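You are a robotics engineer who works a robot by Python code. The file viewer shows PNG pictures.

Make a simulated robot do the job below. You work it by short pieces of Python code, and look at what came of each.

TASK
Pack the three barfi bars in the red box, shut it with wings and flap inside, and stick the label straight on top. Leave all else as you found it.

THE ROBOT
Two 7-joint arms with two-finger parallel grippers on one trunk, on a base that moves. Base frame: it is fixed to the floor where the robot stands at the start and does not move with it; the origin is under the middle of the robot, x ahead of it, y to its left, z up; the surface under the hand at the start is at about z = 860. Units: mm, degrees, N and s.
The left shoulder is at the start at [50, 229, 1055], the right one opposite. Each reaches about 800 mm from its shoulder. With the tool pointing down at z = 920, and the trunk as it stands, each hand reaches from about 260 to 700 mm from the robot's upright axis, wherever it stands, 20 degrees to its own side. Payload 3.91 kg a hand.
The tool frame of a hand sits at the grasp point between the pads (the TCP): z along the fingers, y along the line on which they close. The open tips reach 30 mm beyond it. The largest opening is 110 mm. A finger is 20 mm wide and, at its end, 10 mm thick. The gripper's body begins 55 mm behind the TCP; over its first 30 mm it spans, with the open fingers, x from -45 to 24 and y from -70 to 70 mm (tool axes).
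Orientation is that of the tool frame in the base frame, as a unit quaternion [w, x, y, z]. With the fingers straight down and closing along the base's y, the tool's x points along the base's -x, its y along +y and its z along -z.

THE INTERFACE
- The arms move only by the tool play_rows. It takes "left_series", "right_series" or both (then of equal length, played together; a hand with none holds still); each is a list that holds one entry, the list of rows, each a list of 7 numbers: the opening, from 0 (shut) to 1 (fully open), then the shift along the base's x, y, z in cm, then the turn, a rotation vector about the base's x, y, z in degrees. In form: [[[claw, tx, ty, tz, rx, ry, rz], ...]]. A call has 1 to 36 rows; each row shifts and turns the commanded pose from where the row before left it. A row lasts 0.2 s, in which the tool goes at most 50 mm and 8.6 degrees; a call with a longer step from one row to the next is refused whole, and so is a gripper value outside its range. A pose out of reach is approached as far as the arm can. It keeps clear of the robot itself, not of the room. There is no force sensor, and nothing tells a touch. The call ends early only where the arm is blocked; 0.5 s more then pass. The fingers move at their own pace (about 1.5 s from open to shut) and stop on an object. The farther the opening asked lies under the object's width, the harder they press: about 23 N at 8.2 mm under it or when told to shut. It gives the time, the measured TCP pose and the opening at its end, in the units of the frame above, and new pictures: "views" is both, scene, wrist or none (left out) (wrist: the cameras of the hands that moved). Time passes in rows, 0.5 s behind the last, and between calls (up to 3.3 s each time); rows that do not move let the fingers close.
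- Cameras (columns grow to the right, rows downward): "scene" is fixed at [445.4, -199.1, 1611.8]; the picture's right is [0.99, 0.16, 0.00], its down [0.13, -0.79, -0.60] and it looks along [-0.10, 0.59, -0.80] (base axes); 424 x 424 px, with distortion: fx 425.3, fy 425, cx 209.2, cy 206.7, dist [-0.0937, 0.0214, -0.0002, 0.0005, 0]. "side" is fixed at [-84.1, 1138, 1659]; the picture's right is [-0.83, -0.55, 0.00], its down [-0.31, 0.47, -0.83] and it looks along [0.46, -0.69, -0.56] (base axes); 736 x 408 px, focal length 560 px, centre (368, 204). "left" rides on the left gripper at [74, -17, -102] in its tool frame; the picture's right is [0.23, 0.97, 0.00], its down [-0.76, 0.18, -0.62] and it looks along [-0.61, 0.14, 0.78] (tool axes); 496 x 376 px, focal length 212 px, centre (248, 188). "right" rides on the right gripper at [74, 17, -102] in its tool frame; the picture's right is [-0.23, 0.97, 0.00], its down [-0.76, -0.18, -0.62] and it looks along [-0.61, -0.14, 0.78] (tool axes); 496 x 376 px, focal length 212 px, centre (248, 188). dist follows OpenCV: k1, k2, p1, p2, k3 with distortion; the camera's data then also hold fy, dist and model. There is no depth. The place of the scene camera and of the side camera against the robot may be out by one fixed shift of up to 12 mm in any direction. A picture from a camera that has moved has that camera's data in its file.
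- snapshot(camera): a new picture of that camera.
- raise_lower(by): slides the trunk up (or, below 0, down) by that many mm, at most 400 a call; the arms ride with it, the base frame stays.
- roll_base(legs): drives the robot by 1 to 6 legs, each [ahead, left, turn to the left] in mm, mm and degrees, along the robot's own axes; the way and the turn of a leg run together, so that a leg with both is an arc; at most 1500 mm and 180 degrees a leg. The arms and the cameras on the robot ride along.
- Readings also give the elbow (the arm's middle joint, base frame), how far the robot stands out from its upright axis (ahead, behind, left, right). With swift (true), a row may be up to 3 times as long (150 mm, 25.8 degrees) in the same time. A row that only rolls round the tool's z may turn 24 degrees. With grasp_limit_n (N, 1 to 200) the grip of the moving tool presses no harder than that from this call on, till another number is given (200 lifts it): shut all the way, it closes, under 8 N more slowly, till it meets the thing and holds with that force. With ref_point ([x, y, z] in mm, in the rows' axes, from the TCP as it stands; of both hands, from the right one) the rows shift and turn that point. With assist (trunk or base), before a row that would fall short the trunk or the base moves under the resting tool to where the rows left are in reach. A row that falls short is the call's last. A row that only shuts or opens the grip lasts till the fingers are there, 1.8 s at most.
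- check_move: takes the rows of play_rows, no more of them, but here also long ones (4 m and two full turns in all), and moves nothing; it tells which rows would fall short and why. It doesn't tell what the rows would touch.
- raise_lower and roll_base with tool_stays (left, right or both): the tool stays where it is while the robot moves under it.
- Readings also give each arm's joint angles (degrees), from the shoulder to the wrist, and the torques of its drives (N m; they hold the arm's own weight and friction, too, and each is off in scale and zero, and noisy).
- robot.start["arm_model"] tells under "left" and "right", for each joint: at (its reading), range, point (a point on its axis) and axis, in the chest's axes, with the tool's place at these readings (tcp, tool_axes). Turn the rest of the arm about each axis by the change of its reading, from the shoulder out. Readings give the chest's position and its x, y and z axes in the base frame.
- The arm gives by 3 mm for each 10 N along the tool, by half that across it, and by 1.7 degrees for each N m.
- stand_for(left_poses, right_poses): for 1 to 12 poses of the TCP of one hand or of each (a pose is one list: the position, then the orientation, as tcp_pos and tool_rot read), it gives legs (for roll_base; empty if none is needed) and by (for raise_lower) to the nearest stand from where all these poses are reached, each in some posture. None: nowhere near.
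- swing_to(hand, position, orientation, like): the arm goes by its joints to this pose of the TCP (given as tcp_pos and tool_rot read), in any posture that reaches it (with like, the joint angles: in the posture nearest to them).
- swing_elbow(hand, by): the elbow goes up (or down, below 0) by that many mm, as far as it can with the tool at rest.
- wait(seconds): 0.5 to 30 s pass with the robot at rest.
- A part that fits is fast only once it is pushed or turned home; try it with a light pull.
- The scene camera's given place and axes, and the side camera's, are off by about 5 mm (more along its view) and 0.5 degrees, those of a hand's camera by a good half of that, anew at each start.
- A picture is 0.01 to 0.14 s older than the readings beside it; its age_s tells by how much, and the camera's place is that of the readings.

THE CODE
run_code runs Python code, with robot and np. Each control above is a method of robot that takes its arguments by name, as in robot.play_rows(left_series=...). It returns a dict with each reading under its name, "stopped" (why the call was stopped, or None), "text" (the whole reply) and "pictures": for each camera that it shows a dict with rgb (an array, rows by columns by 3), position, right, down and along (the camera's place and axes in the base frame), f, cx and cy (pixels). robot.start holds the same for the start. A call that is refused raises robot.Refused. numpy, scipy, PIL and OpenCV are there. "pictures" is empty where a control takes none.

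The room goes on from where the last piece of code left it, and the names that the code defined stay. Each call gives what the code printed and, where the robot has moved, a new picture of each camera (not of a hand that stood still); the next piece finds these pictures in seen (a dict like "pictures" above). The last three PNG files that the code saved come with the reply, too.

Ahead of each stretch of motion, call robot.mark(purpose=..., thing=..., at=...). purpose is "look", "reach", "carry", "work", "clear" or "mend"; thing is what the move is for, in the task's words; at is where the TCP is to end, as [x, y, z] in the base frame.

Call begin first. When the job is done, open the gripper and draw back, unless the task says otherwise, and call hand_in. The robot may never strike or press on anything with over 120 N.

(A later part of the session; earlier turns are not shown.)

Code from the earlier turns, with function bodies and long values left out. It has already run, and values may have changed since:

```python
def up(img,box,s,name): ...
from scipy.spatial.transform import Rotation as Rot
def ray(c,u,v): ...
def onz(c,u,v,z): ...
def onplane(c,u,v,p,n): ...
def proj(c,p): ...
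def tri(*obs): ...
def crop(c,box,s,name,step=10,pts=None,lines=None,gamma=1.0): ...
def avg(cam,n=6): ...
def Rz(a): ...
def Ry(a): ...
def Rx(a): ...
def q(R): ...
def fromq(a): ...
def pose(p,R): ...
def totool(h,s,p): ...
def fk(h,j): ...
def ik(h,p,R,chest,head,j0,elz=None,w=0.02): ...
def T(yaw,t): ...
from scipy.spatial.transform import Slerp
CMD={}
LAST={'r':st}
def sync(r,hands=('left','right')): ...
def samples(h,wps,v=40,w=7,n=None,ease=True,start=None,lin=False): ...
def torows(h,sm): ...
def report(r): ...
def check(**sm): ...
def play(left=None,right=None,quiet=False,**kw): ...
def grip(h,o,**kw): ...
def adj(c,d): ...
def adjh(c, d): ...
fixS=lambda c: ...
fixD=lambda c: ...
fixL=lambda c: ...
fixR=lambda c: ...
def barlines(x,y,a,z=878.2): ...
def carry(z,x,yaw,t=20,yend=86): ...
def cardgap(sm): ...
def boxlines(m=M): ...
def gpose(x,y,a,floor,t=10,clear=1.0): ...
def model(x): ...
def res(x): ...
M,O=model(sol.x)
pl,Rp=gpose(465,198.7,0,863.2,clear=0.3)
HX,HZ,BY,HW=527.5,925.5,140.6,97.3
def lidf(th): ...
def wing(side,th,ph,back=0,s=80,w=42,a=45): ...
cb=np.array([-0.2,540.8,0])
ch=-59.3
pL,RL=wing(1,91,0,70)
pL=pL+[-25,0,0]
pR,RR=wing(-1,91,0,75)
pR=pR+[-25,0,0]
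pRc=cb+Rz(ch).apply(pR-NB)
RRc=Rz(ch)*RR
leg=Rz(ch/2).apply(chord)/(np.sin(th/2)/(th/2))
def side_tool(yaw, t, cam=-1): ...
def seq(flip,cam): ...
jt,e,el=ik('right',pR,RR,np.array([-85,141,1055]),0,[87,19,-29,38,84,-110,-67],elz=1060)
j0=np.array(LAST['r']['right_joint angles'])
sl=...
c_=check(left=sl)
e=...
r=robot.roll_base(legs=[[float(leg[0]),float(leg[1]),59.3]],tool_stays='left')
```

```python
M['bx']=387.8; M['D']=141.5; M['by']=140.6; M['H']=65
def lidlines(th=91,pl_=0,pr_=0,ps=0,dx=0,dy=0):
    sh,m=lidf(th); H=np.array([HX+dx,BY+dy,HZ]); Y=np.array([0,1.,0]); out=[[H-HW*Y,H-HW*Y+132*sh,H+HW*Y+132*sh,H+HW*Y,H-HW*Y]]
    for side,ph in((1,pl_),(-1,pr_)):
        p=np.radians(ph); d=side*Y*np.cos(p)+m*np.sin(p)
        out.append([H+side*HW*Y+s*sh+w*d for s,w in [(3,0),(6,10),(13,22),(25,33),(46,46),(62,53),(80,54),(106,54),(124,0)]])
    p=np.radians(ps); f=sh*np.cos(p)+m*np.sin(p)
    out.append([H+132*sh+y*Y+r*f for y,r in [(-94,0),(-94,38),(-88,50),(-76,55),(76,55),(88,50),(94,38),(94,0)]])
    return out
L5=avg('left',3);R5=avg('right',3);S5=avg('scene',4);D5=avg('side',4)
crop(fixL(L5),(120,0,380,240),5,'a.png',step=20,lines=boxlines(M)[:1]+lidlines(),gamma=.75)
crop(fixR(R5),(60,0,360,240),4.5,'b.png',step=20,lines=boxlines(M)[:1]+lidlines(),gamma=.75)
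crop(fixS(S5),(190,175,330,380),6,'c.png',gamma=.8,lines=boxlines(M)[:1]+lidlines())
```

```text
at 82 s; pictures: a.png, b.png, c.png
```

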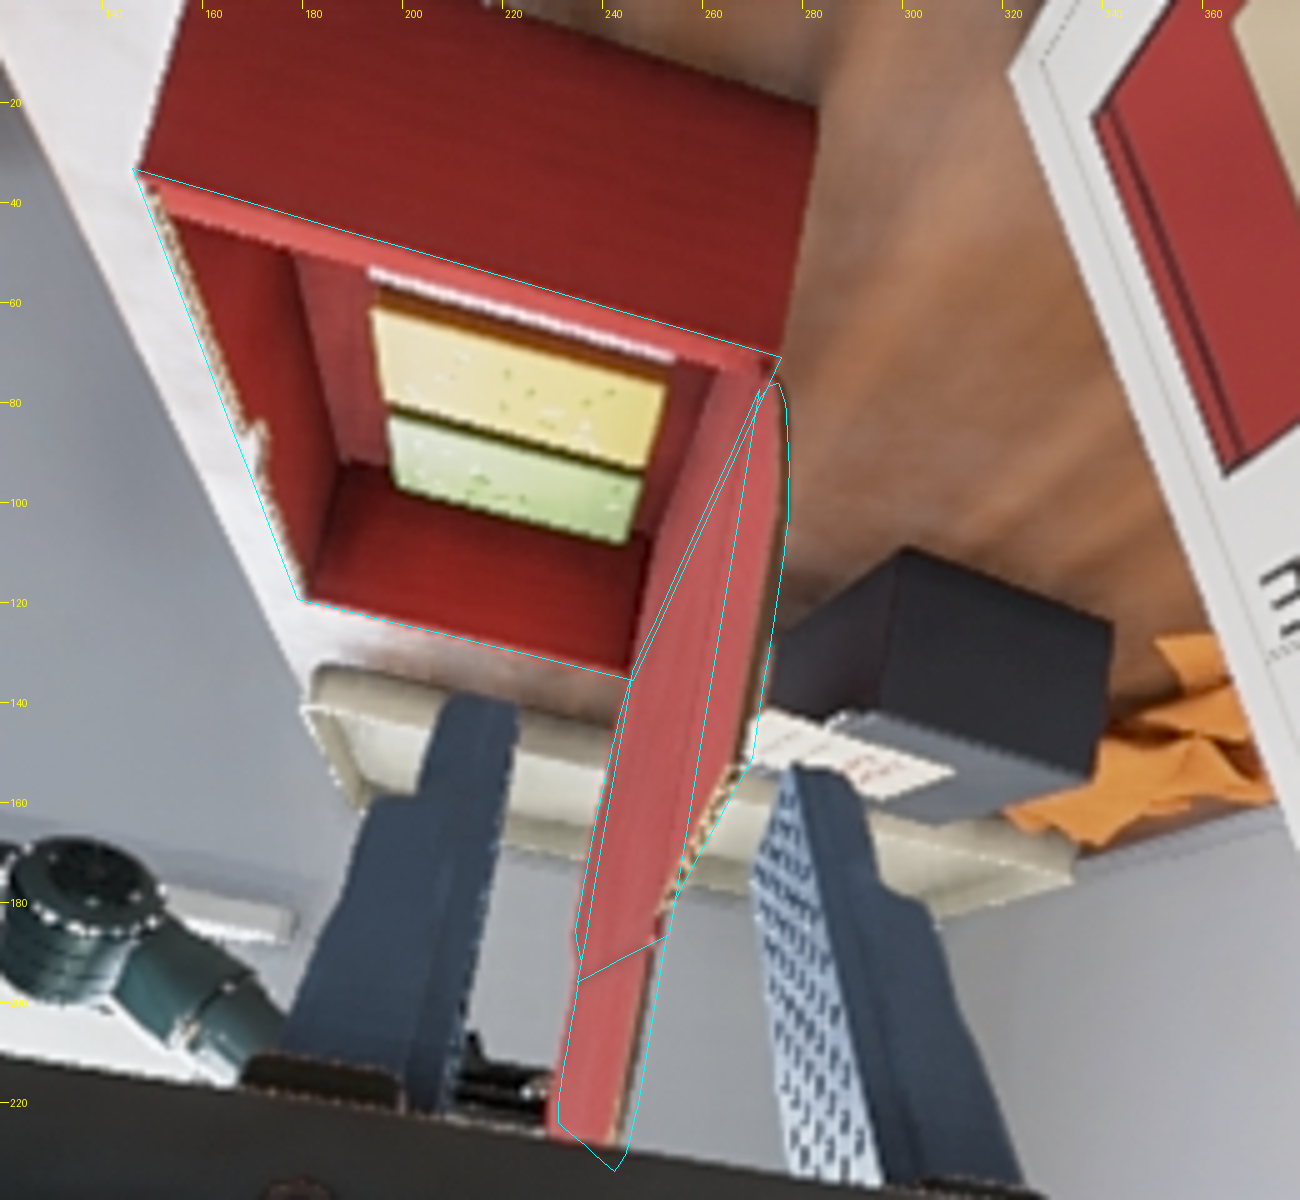

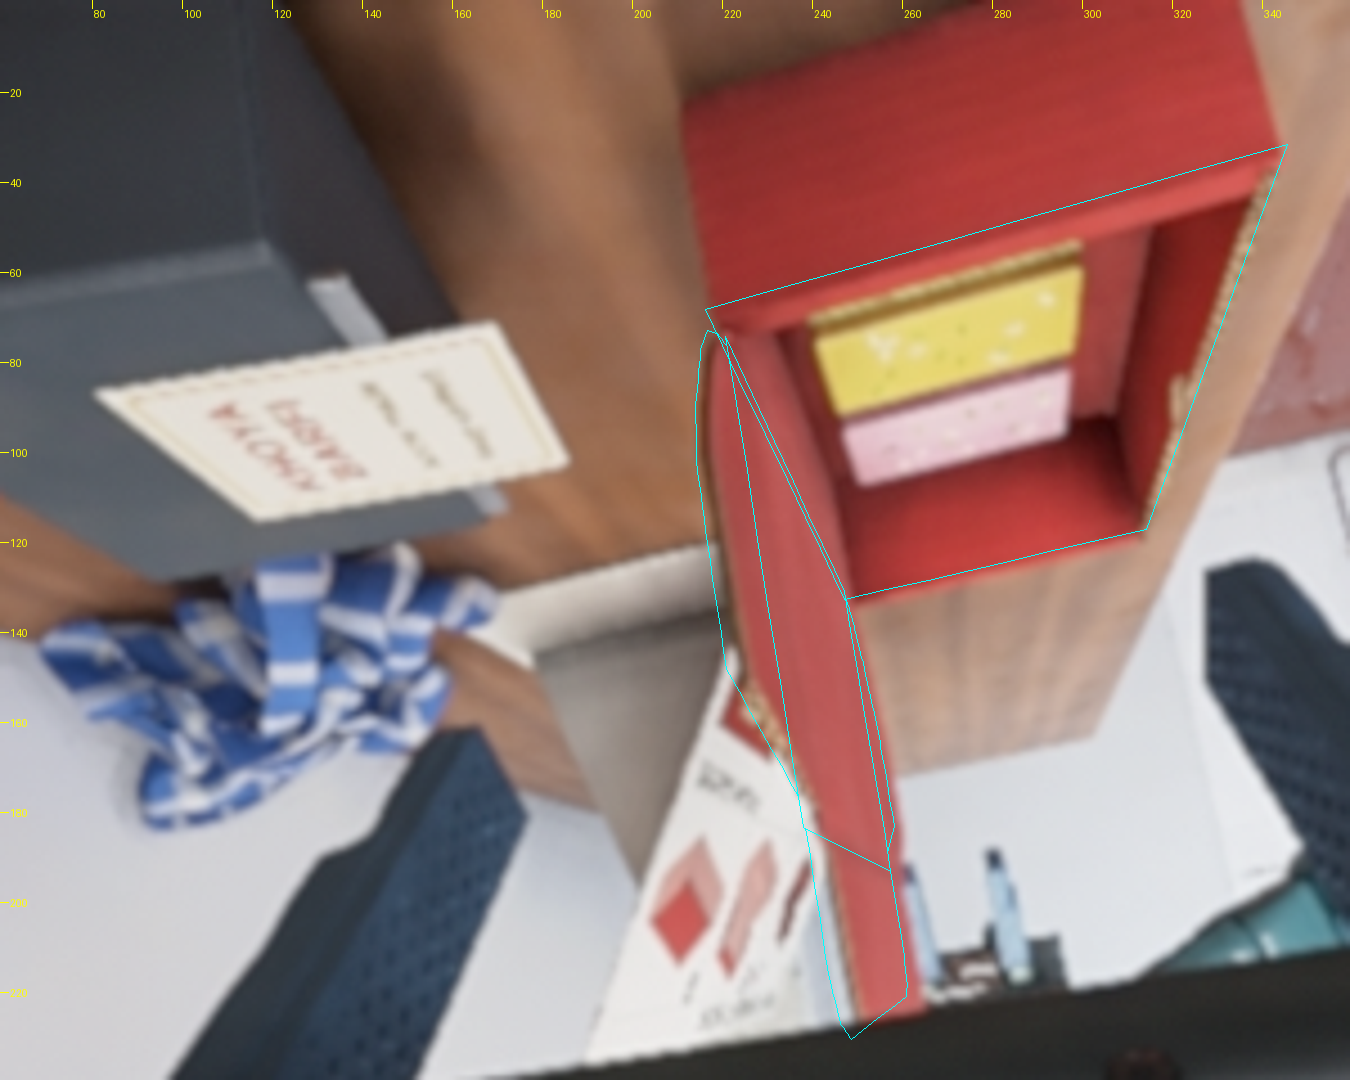

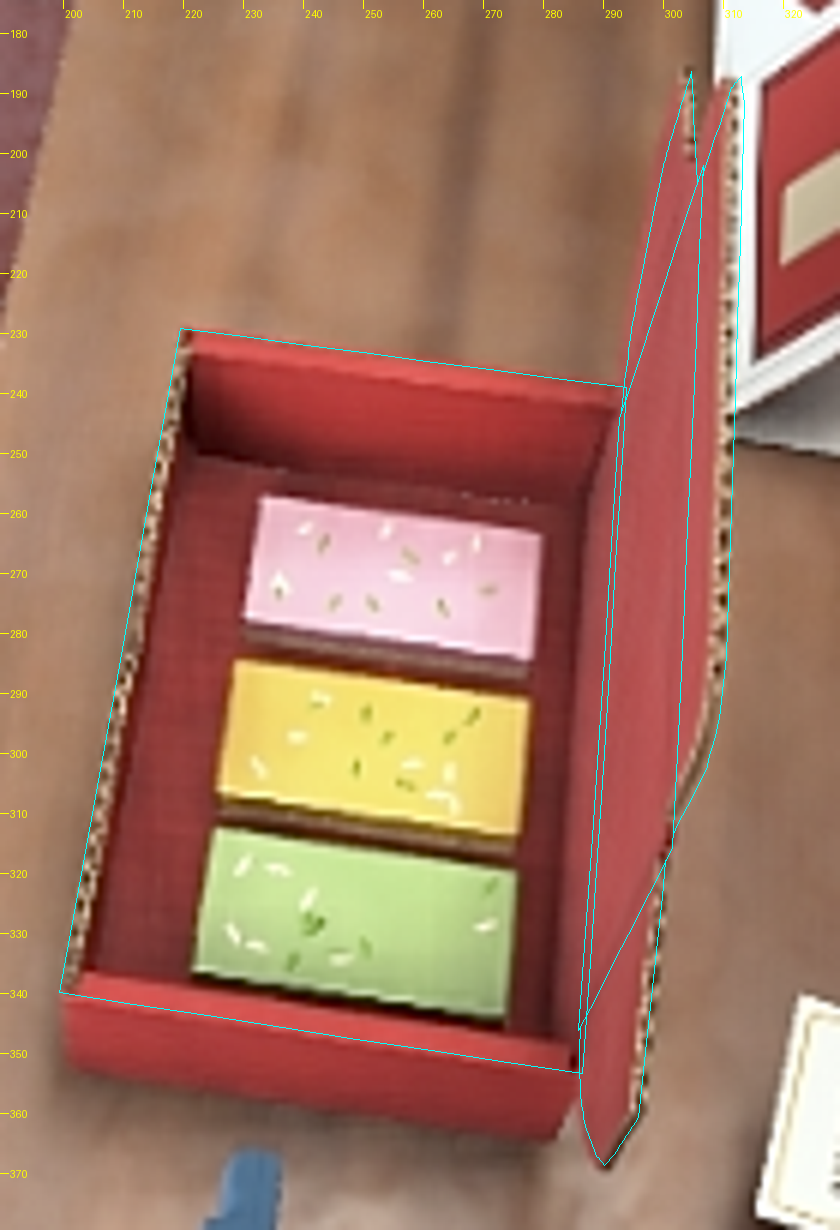

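```python
CMD['right'][2]=110
gl,gr=wing(1,90,0),wing(-1,90,0)
robot.mark(purpose='reach',thing='wings of the box',at=gr[0].tolist())
sl=samples('left',[(*wing(1,90,0,42),26),(*gl,26)],n=8); sr=samples('right',[(*wing(-1,90,0,42),26),(*gr,26)],n=8)
c_=check(left=sl,right=sr)
if 'every row' in c_['text']:
    r=play(left=sl,right=sr,views='wrist')
    crop(fixL(r['pictures']['left']),(120,0,380,240),4,'a.png',step=20,lines=boxlines(M)[:1]+lidlines(90),gamma=.75)
    crop(fixR(r['pictures']['right']),(120,0,380,240),4,'b.png',step=20,lines=boxlines(M)[:1]+lidlines(90),gamma=.75)
```

```text
every row is in reach
t 83.9 stopped None base [-83.8, 145.5, -0.5] chest [-84.0, 144.5, 1053.1]
left [ 528.6  293.5 1019.8] err [ 1.1 -0.5  0.2] rot err [-0.1  0.1  0.1] open 26.3 elbow [243.6, 506.0, 1077.3] 
   j [94.0, 29.4, -74.5, 48.9, 122.9, -87.9, -65.5] tq [17.94, -0.41, 4.32, 0.74, 0.54, 0.41, -0.09]
right [ 525.3  -12.8 1019.3] err [-2.2  0.  -0.3] rot err [-0.2 -0.3 -0. ] open 26.3 elbow [250.4, -190.2, 1033.1] 
   j [83.4, 22.1, -42.8, 47.3, 96.1, -99.8, -62.8] tq [15.52, -0.12, 4.18, 3.97, 0.54, 0.31, -0.02]
at 84 s; pictures: scene, right, left, side, a.png, b.png
```

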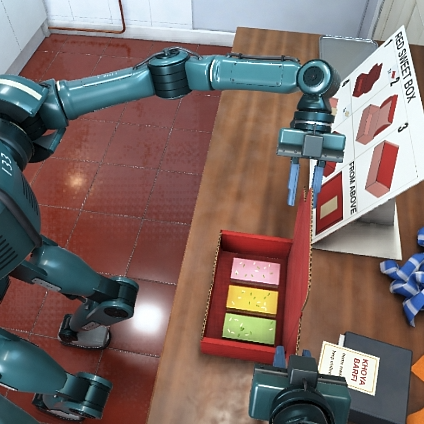

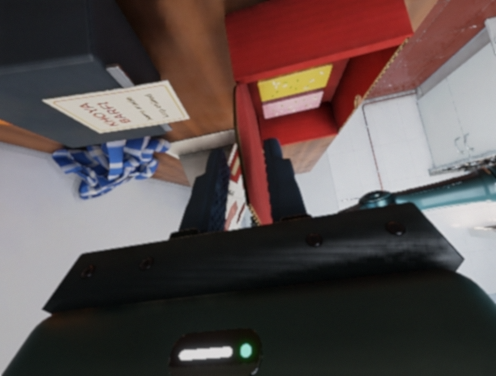

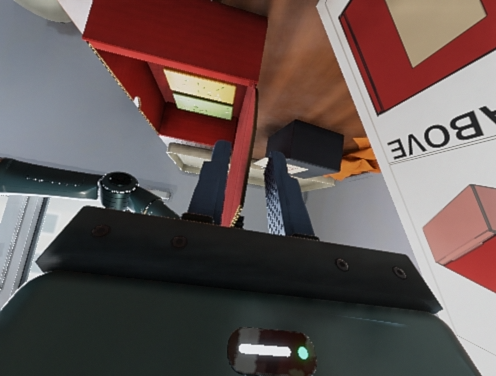

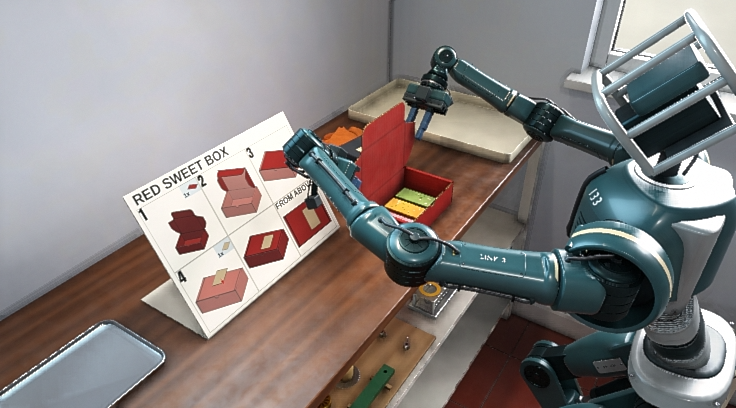

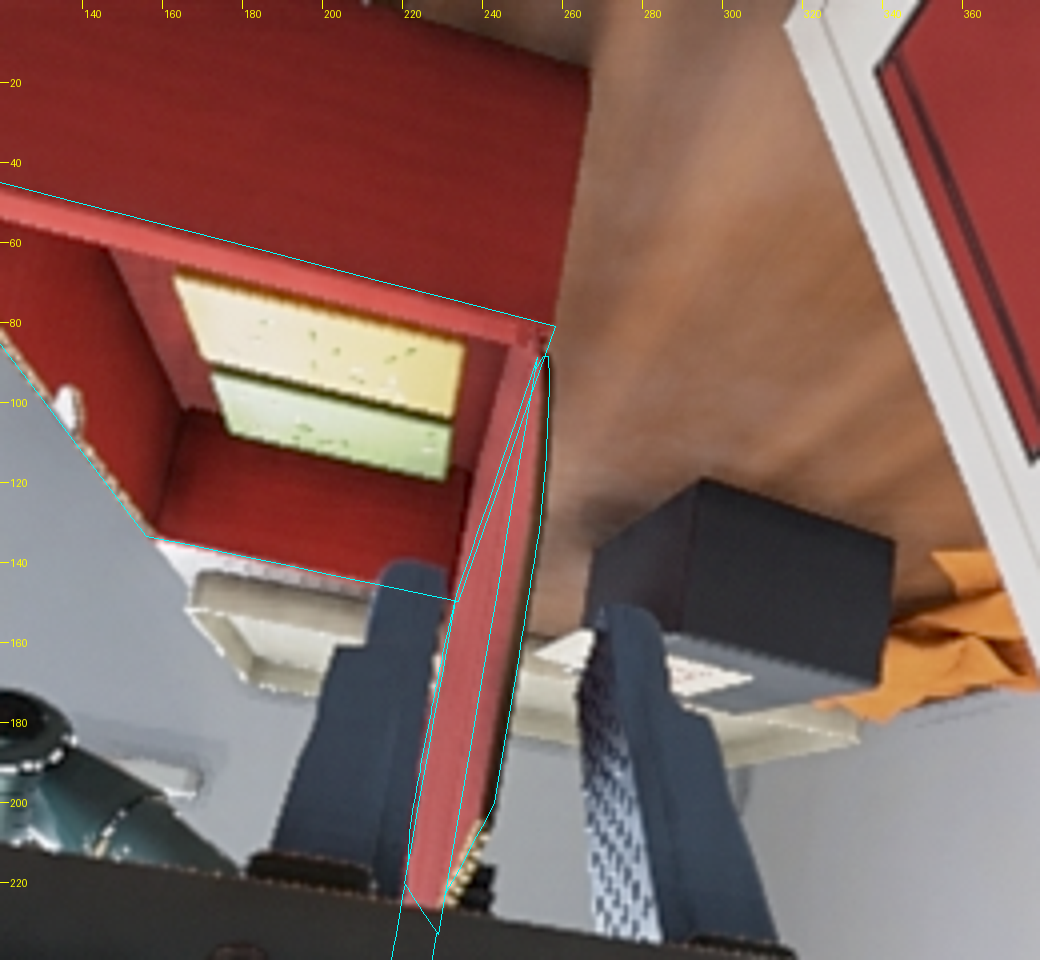

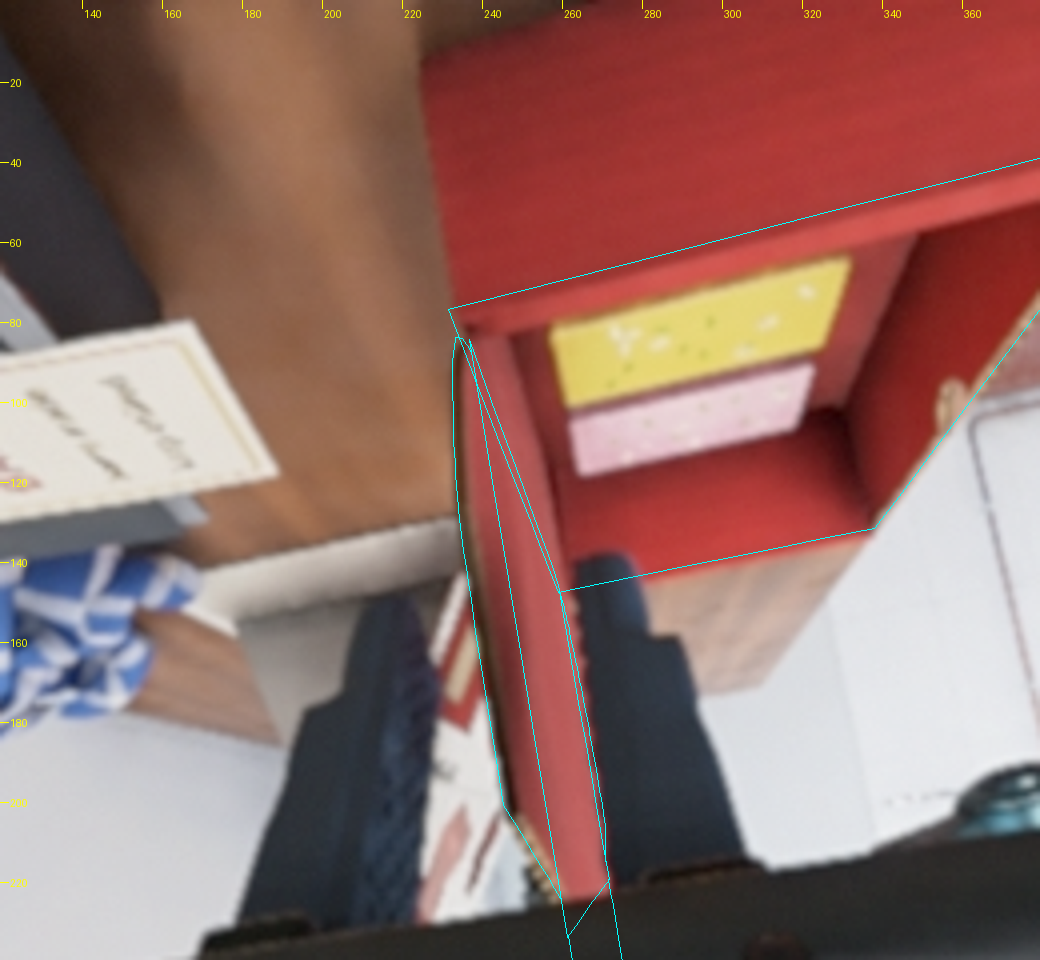

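```python
HX=527.0
CMD['right'][0]=CMD['right'][0]+[-1.5,0,0]; CMD['left'][0]=CMD['left'][0]+[0.5,0,0]
gl,gr=wing(1,90,0),wing(-1,90,0)
r=play(left=[(CMD['left'][0],CMD['left'][1],0)],right=[(CMD['right'][0],CMD['right'][1],0)],grasp_limit_n=8,views='none')
robot.mark(purpose='work',thing='wings of the box',at=wing(-1,90,92)[0].tolist())
def both(seq): return dict(left=[(*wing(1,*a),0) for a in seq],right=[(*wing(-1,*a),0) for a in seq])
full=[(90,p) for p in [3,9,16,23,30,37,44,51,58,65,72,79,85,90,92]]+[(t,92) for t in (87,82,76,70,64,58,53,50)]
c_=check(**both(full))
if 'every row' in c_['text']:
    r=play(**both([(90,p) for p in [3,9,16,23,30,37,43,46]]),views='wrist')
    crop(fixS(avg('scene',3)),(190,140,330,380),5,'c.png',gamma=.8,lines=boxlines(M)[:1]+lidlines(90,46,46))
```

```text
t 86.6 stopped None base [-83.8, 145.5, -0.5] chest [-84.0, 144.4, 1053.1]
left [ 528.5  293.5 1019.9] err [ 0.5 -0.5  0.3] rot err [-0.  -0.1  0.1] open 2.6 elbow [248.2, 505.4, 1076.0] 
   j [94.0, 29.5, -74.4, 49.0, 122.9, -87.8, -65.6] tq [17.41, -0.68, 4.43, 0.41, 0.49, 0.37, -0.17]
right [ 525.3  -12.9 1019.3] err [-0.7 -0.1 -0.3] rot err [-0.3 -0.1 -0.1] open 2.4 elbow [250.4, -190.2, 1033.1] 
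   j [83.4, 22.1, -42.8, 47.3, 96.1, -99.7, -62.7] tq [15.29, -0.58, 4.06, 4.05, 0.6, 0.32, -0.03]
every row is in reach
t 88.8 stopped None base [-83.7, 145.4, -0.5] chest [-84.7, 144.3, 1054.3]
left [ 487.2  276.9 1020.1] err [0.6 0.  0.5] rot err [-0.3 -0.4 -0.3] open 2.4 elbow [187.4, 584.5, 1097.5] 
   j [101.6, 47.8, -87.9, 97.1, 93.5, -54.6, 7.8] tq [13.35, -1.34, 5.99, -0.38, 0.11, 0.85, -0.07]
right [ 486.     4.7 1019.8] err [-0.6  0.4  0.2] rot err [ 0.1 -0.3  0.1] open 2.4 elbow [209.8, -265.0, 991.7] 
   j [72.3, 37.7, -45.6, 96.2, 74.0, -78.7, 3.8] tq [11.53, -0.08, 4.91, 2.82, 0.2, 0.85, 0.07]
at 89 s; pictures: scene, right, left, side, c.png
```

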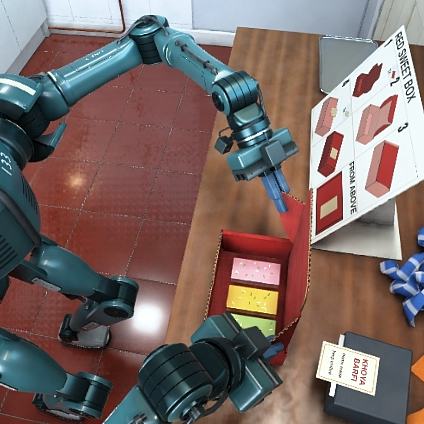

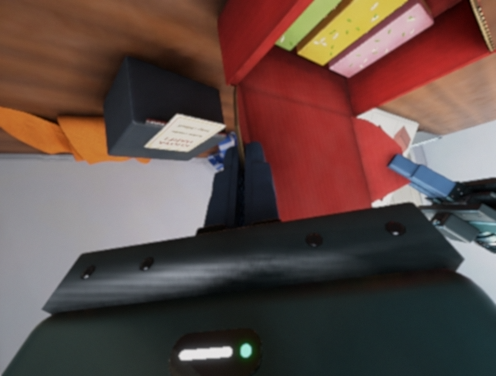

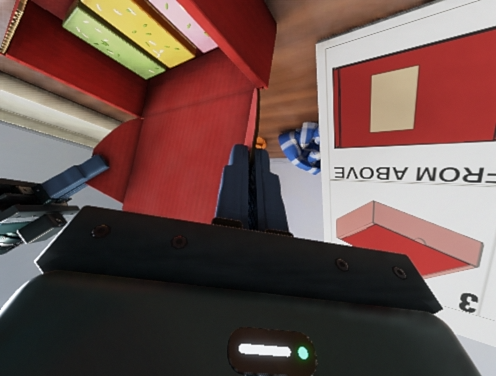

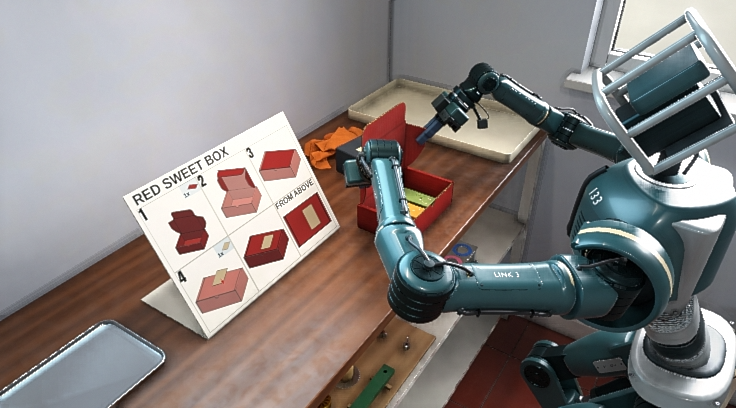

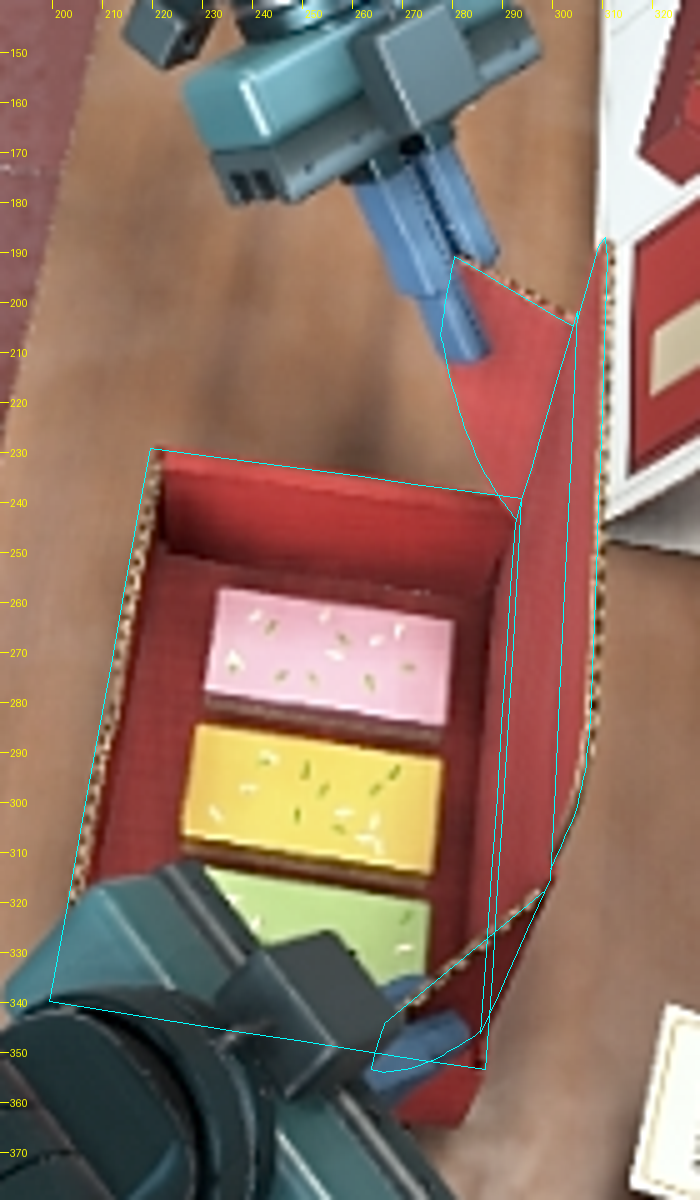

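```python
r=play(**both([(90,p) for p in [49,55,62,69,76,83,89,93]]),views='wrist')
crop(fixS(avg('scene',3)),(190,140,330,380),5,'c.png',gamma=.8,lines=boxlines(M)[:1]+lidlines(90,93,93))
crop(fixL(r['pictures']['left']),(120,0,380,240),4,'a.png',step=20,gamma=.7)
crop(fixR(r['pictures']['right']),(120,0,380,240),4,'b.png',step=20,gamma=.7)
```

```text
t 90.8 stopped None base [-83.8, 145.5, -0.5] chest [-83.3, 145.2, 1053.1]
left [ 469.4  235.2 1020.5] err [-1.5  0.2  0.9] rot err [ 0.1 -0.2  0. ] open 2.4 elbow [231.0, 510.0, 1148.8] 
   j [110.7, 30.1, -96.4, 103.5, 64.1, -80.1, 80.0] tq [13.66, -0.47, 5.27, -2.09, -0.85, 0.1, -0.04]
right [ 470.4   47.4 1019.4] err [-0.5  1.2 -0.2] rot err [ 0.  -0.2 -0.1] open 2.4 elbow [249.0, -191.3, 1005.0] 
   j [79.0, 23.2, -57.3, 103.0, 40.2, -102.9, 60.8] tq [12.35, 0.04, 6.07, 1.78, -0.83, 0.46, -0.03]
at 91 s; pictures: scene, right, left, side, c.png, a.png, b.png
```

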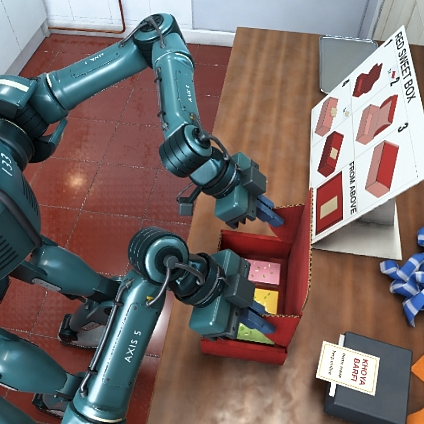

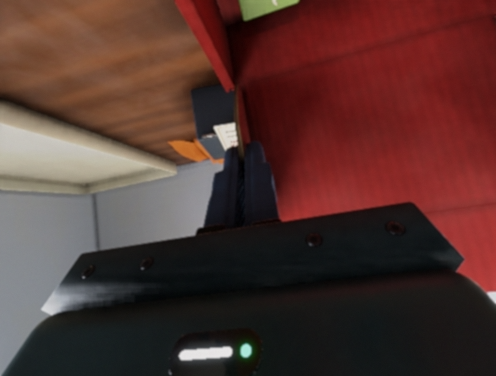

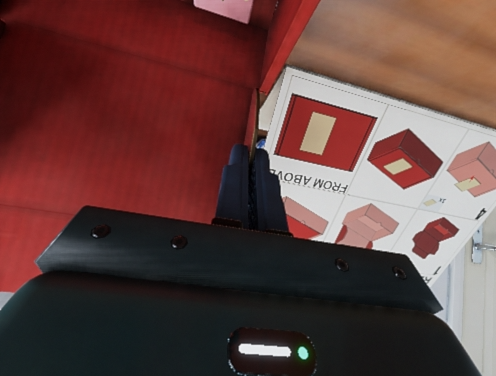

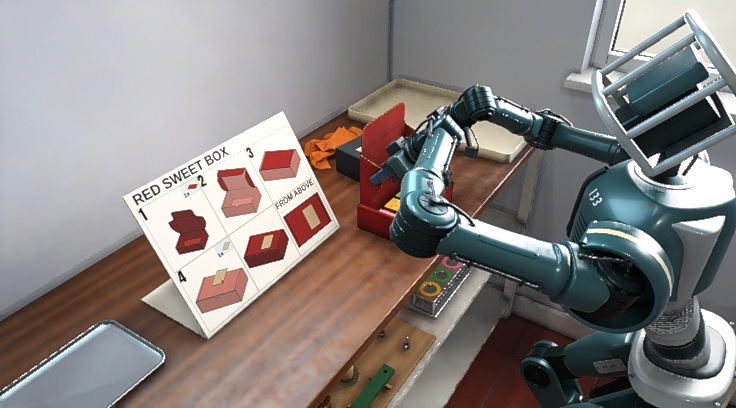

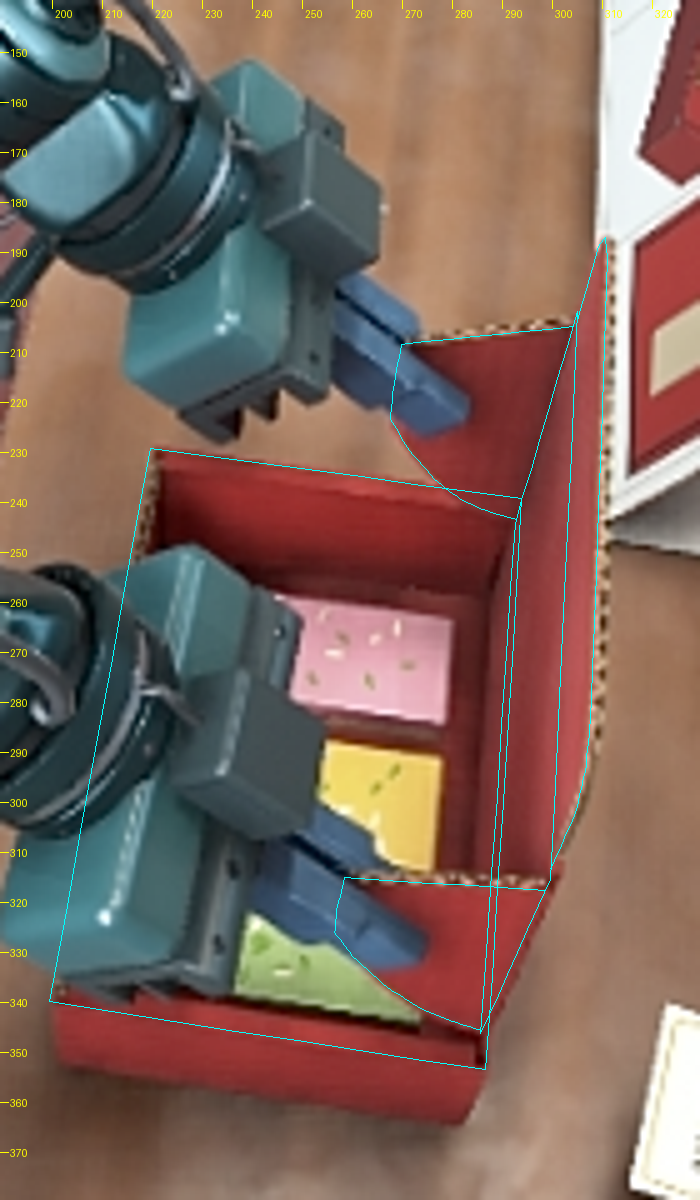

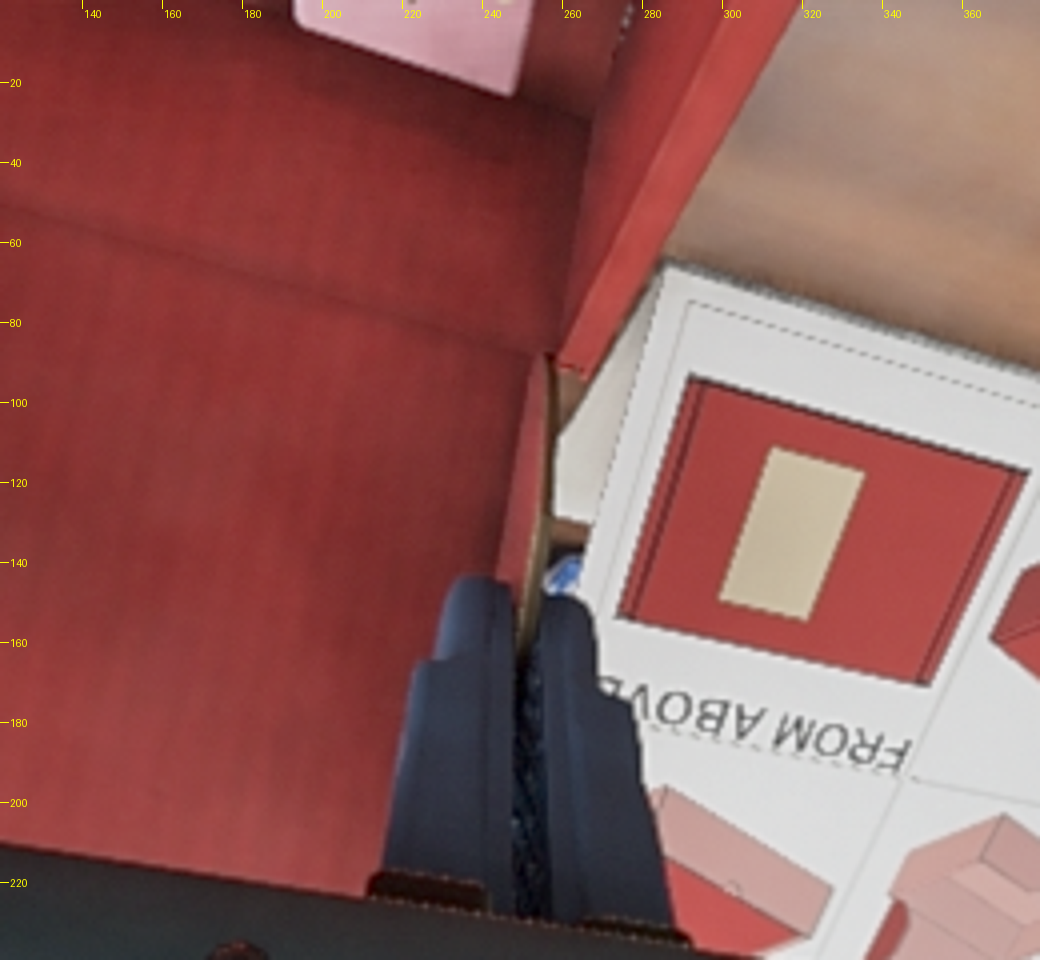

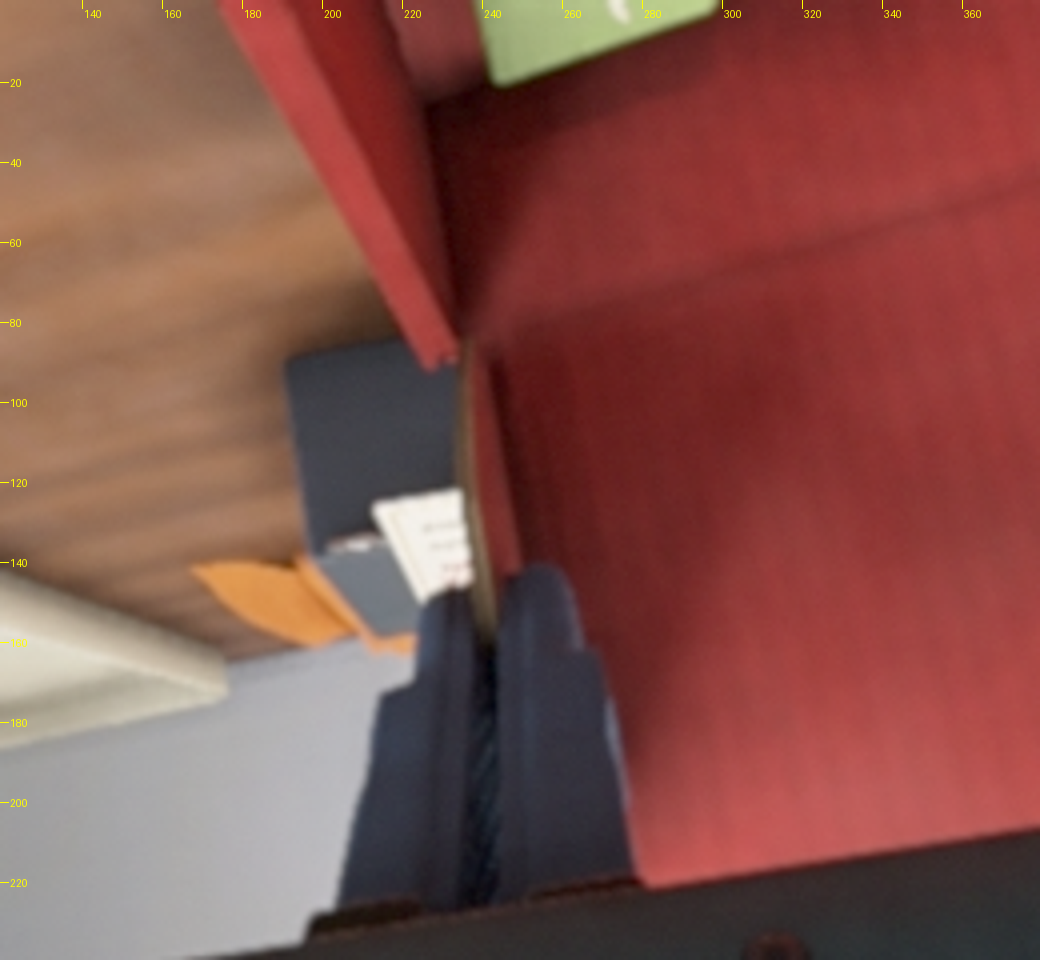

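```python
seq=[(t,93) for t in (88,83,77,71,65,59,54,51)]
robot.mark(purpose='work',thing='lid and wings of the box',at=wing(-1,51,93)[0].tolist())
c_=check(**both(seq))
if 'every row' in c_['text']:
  r=play(**both(seq),views='wrist')
  crop(fixS(avg('scene',3)),(170,160,330,380),5,'c.png',gamma=.8,lines=boxlines(M)[:1]+lidlines(51,93,93))
  crop(fixD(avg('side',3)),(340,110,480,270),7,'a.png',gamma=.8,lines=boxlines(M)[:1]+lidlines(51,93,93))
```

```text
every row is in reach
t 92.8 stopped None base [-83.7, 145.5, -0.5] chest [-83.6, 145.2, 1052.6]
left [424.7 235.5 964.3] err [0.5 0.5 0.9] rot err [ 0.1 -0.2 -0.2] open 2.4 elbow [242.8, 509.6, 1096.1] 
   j [101.0, 29.4, -115.6, 126.1, 4.3, -95.1, 114.4] tq [12.5, -0.28, 4.61, -0.38, -0.77, 0.02, -0.12]
right [424.6  46.7 964.8] err [0.4 0.5 1.4] rot err [-0.2 -0.6  0. ] open 2.4 elbow [203.7, -240.4, 942.1] 
   j [64.9, 33.9, -79.0, 125.9, -13.5, -90.8, 82.7] tq [8.79, -0.84, 4.49, 2.65, -0.04, 0.13, 0.01]
at 93 s; pictures: scene, right, left, side, c.png, a.png
```

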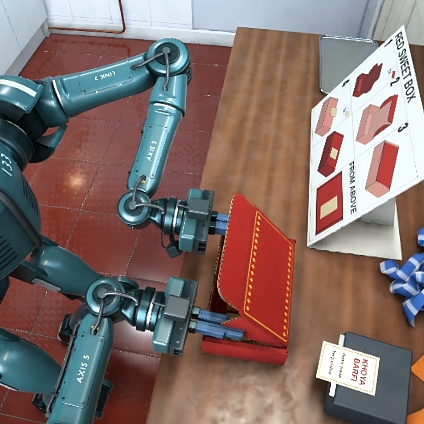

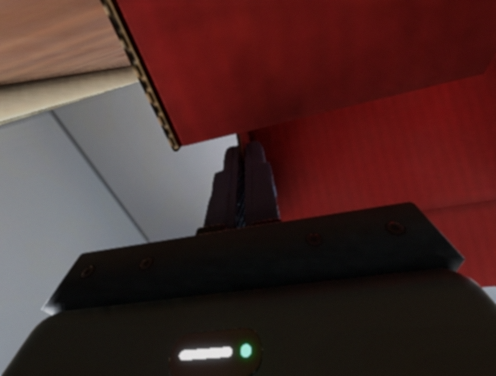

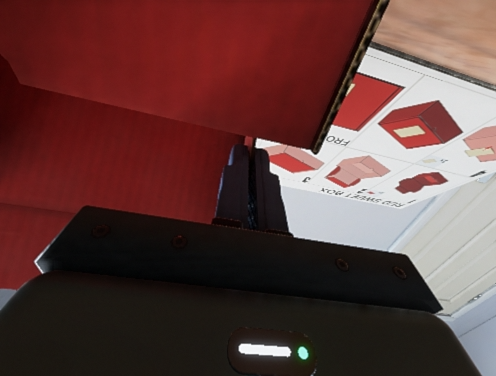

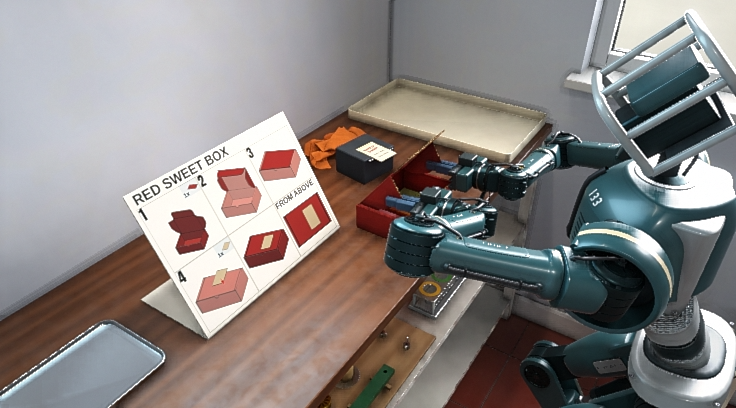

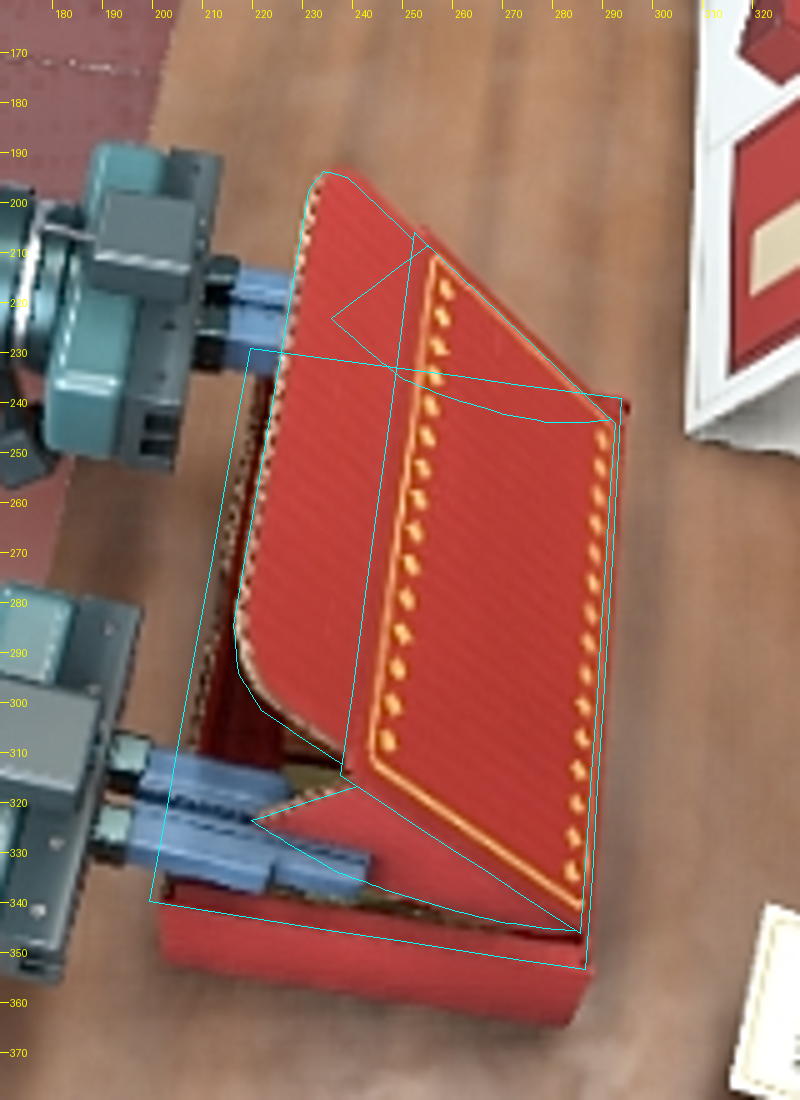

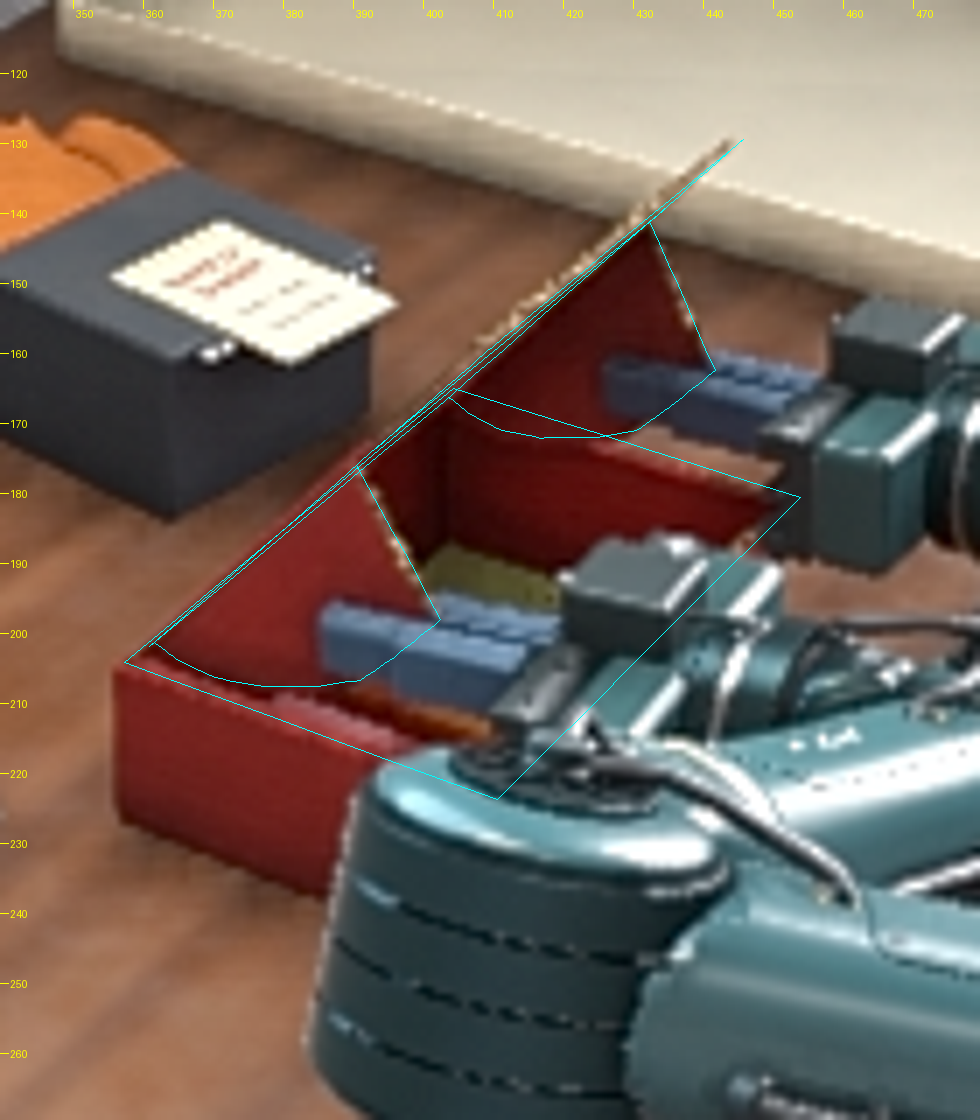

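```python
HX=529.3
def panelpts(th,ph,ps,step=4):
    sh,m=lidf(th); H=np.array([HX,BY,HZ]); Y=np.array([0,1.,0]); out={}
    out['lid']=np.array([H+s*sh+y*Y for s in np.arange(0,133,step) for y in np.arange(-97,98,step)])
    p=np.radians(ps); f=sh*np.cos(p)+m*np.sin(p)
    out['flap']=np.array([H+132*sh+r*f+y*Y for r in np.linspace(0,55,15) for y in np.linspace(-94,94,48)])
    W=[]
    for side in(1,-1):
        p=np.radians(ph); d=side*Y*np.cos(p)+m*np.sin(p)
        for s in np.arange(3,125,3):
            wm=np.interp(s,[3,6,13,25,46,62,80,106,124],[0,10,22,33,46,53,54,54,0])
            W+=[H+side*HW*Y+s*sh+w*d for w in np.linspace(0,wm,12)]
    out['wing']=np.array(W)
    x0,x1=HX-139.3,HX+1.5; zs=np.linspace(860,925,14)
    out['walls']=np.array([[x0,BY+y,z] for y in np.arange(-109,110,4) for z in zs]+[[x,BY+sy,z] for x in np.arange(x0,x1,4) for sy in(-109,-101,101,109) for z in zs]+[[x1,BY+y,z] for y in np.arange(-109,110,4) for z in zs])
    return out
def handboxes(h,o):
    cy=17 if h=='right' else -17
    return {'f+':((-10,o/2,3),(10,o/2+10,30)),'f-':((-10,-o/2-10,3),(10,-o/2,30)),'F+':((-11,o/2,-55),(11,o/2+16,3)),'F-':((-11,-o/2-16,-55),(11,-o/2,3)),
            'body':((-25,-71,-115),(25,71,-55)),'motor':((-46,-25,-100),(-24,25,-55)),'cam':((58,cy-20,-135),(102,cy+20,-85)),'wrist':((-48,-48,-235),(48,48,-115))}
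def clear(h,p,R,o,pts):
    best={}
    for k,Pp in pts.items():
        Q=R.inv().apply(Pp-p); b=(1e9,'')
        for n_,(lo,hi) in handboxes(h,o).items():
            dd=np.maximum(np.array(lo)-Q,Q-np.array(hi)); v=(np.linalg.norm(np.maximum(dd,0),axis=1)+np.minimum(dd.max(1),0)).min()
            if v<b[0]: b=(round(float(v),1),n_)
        best[k]=b
    low=min((p+R.apply([x,y,z]))[2] for lo,hi in handboxes(h,o).values() for x in(lo[0],hi[0]) for y in(lo[1],hi[1]) for z in(lo[2],hi[2]))
    best['low']=round(float(low)); return best
def vpose(th,ps,rf=33,tilt=None,o=36,y=120,up=0):
    sh,m=lidf(th); C=np.array([HX,y,HZ])+132*sh; p=np.radians(ps); f=sh*np.cos(p)+m*np.sin(p); nf=sh*np.sin(p)-m*np.cos(p)
    A=C+rf*f+1.5*nf; t=15+(51-th) if tilt is None else tilt; R=side_tool(0,t); z=R.apply([0,0,1]); u=np.array([np.cos(np.radians(t)),0,np.sin(np.radians(t))])
    return A+u*o/2-(29+up)*z,R
p0,R0w=CMD['right'][:2]; zt=R0w.apply([0,0,1])
top=vpose(51,108,up=76); print(top[0],vpose(51,108)[0])
sl_=Slerp([0,1],Rot.concatenate([R0w,top[1]]))
wp=[(p0-42*zt+[0,-2,0],R0w,14,25),((372,15,1005),sl_(.25),14),((392,5,1075),sl_(.65),36),((412,50,1112),sl_(.9)),(top[0],top[1])]
sr=samples('right',wp,v=40,w=7.8); PP=panelpts(51,90,0)
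for p,R,o in sr: print(p.round(),clear('right',p,R,o,PP))
check(right=sr+samples('right',[vpose(51,108)],start=sr[-1]))
```

```text
[ 417.2  120.  1107.3] [ 436.9  120.  1033.9]
[410.  46. 964.] {'lid': (39.6, 'f+'), 'flap': (57.1, 'f+'), 'wing': (4.9, 'f-'), 'walls': (25.3, 'f-'), 'low': 871}
[388.  46. 966.] {'lid': (55.4, 'f+'), 'flap': (60.9, 'f+'), 'wing': (6.6, 'f-'), 'walls': (27.7, 'f-'), 'low': 874}
[379.  44. 971.] {'lid': (60.2, 'f+'), 'flap': (62.7, 'f+'), 'wing': (12.9, 'f-'), 'walls': (32.2, 'f-'), 'low': 882}
[375.  34. 981.] {'lid': (59.1, 'f-'), 'flap': (60.3, 'f+'), 'wing': (17.0, 'f+'), 'walls': (38.8, 'f+'), 'low': 895}
[373.  23. 992.] {'lid': (56.9, 'f+'), 'flap': (57.5, 'f+'), 'wing': (23.9, 'f+'), 'walls': (46.6, 'f+'), 'low': 913}
[ 372.   15. 1004.] {'lid': (54.7, 'f+'), 'flap': (55.0, 'f+'), 'wing': (31.3, 'f+'), 'walls': (55.6, 'f+'), 'low': 933}
[ 373.   12. 1016.] {'lid': (53.9, 'f-'), 'flap': (53.4, 'f+'), 'wing': (36.9, 'f+'), 'walls': (61.0, 'f+'), 'low': 954}
[ 375.   10. 1028.] {'lid': (50.6, 'f-'), 'flap': (48.4, 'f-'), 'wing': (42.6, 'f+'), 'walls': (70.3, 'f+'), 'low': 977}
[ 379.    8. 1041.] {'lid': (48.6, 'f-'), 'flap': (43.2, 'f-'), 'wing': (47.8, 'f+'), 'walls': (80.2, 'f+'), 'low': 1002}
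[ 383.    6. 1053.] {'lid': (48.5, 'f-'), 'flap': (37.7, 'f+'), 'wing': (52.0, 'f+'), 'walls': (90.8, 'f+'), 'low': 1015}
[ 388.    5. 1065.] {'lid': (50.3, 'f-'), 'flap': (32.6, 'f+'), 'wing': (56.1, 'f+'), 'walls': (101.7, 'f+'), 'low': 1026}
[ 393.    5. 1076.] {'lid': (53.4, 'f-'), 'flap': (28.4, 'f+'), 'wing': (60.3, 'f+'), 'walls': (112.4, 'f+'), 'low': 1036}
[ 398.   11. 1089.] {'lid': (56.3, 'f-'), 'flap': (20.1, 'f+'), 'wing': (63.8, 'f-'), 'walls': (124.7, 'f+'), 'low': 1049}
[ 404.   23. 1102.] {'lid': (59.9, 'f-'), 'flap': (8.4, 'f+'), 'wing': (67.7, 'f-'), 'walls': (137.2, 'f+'), 'low': 1062}
[ 410.   40. 1111.] {'lid': (62.1, 'f-'), 'flap': (8.8, 'f+'), 'wing': (69.9, 'f-'), 'walls': (146.3, 'f+'), 'low': 1071}
[ 414.   63. 1112.] {'lid': (60.6, 'f-'), 'flap': (8.4, 'f+'), 'wing': (69.1, 'f-'), 'walls': (148.8, 'f+'), 'low': 1074}
[ 416.   99. 1110.] {'lid': (57.8, 'f-'), 'flap': (6.6, 'f+'), 'wing': (79.6, 'f-'), 'walls': (148.0, 'f+'), 'low': 1073}
[ 417.  120. 1107.] {'lid': (55.0, 'f-'), 'flap': (4.9, 'f+'), 'wing': (91.5, 'f-'), 'walls': (146.3, 'f+'), 'low': 1071}
every row is in reach
at 93 s; pictures: scene, side
```

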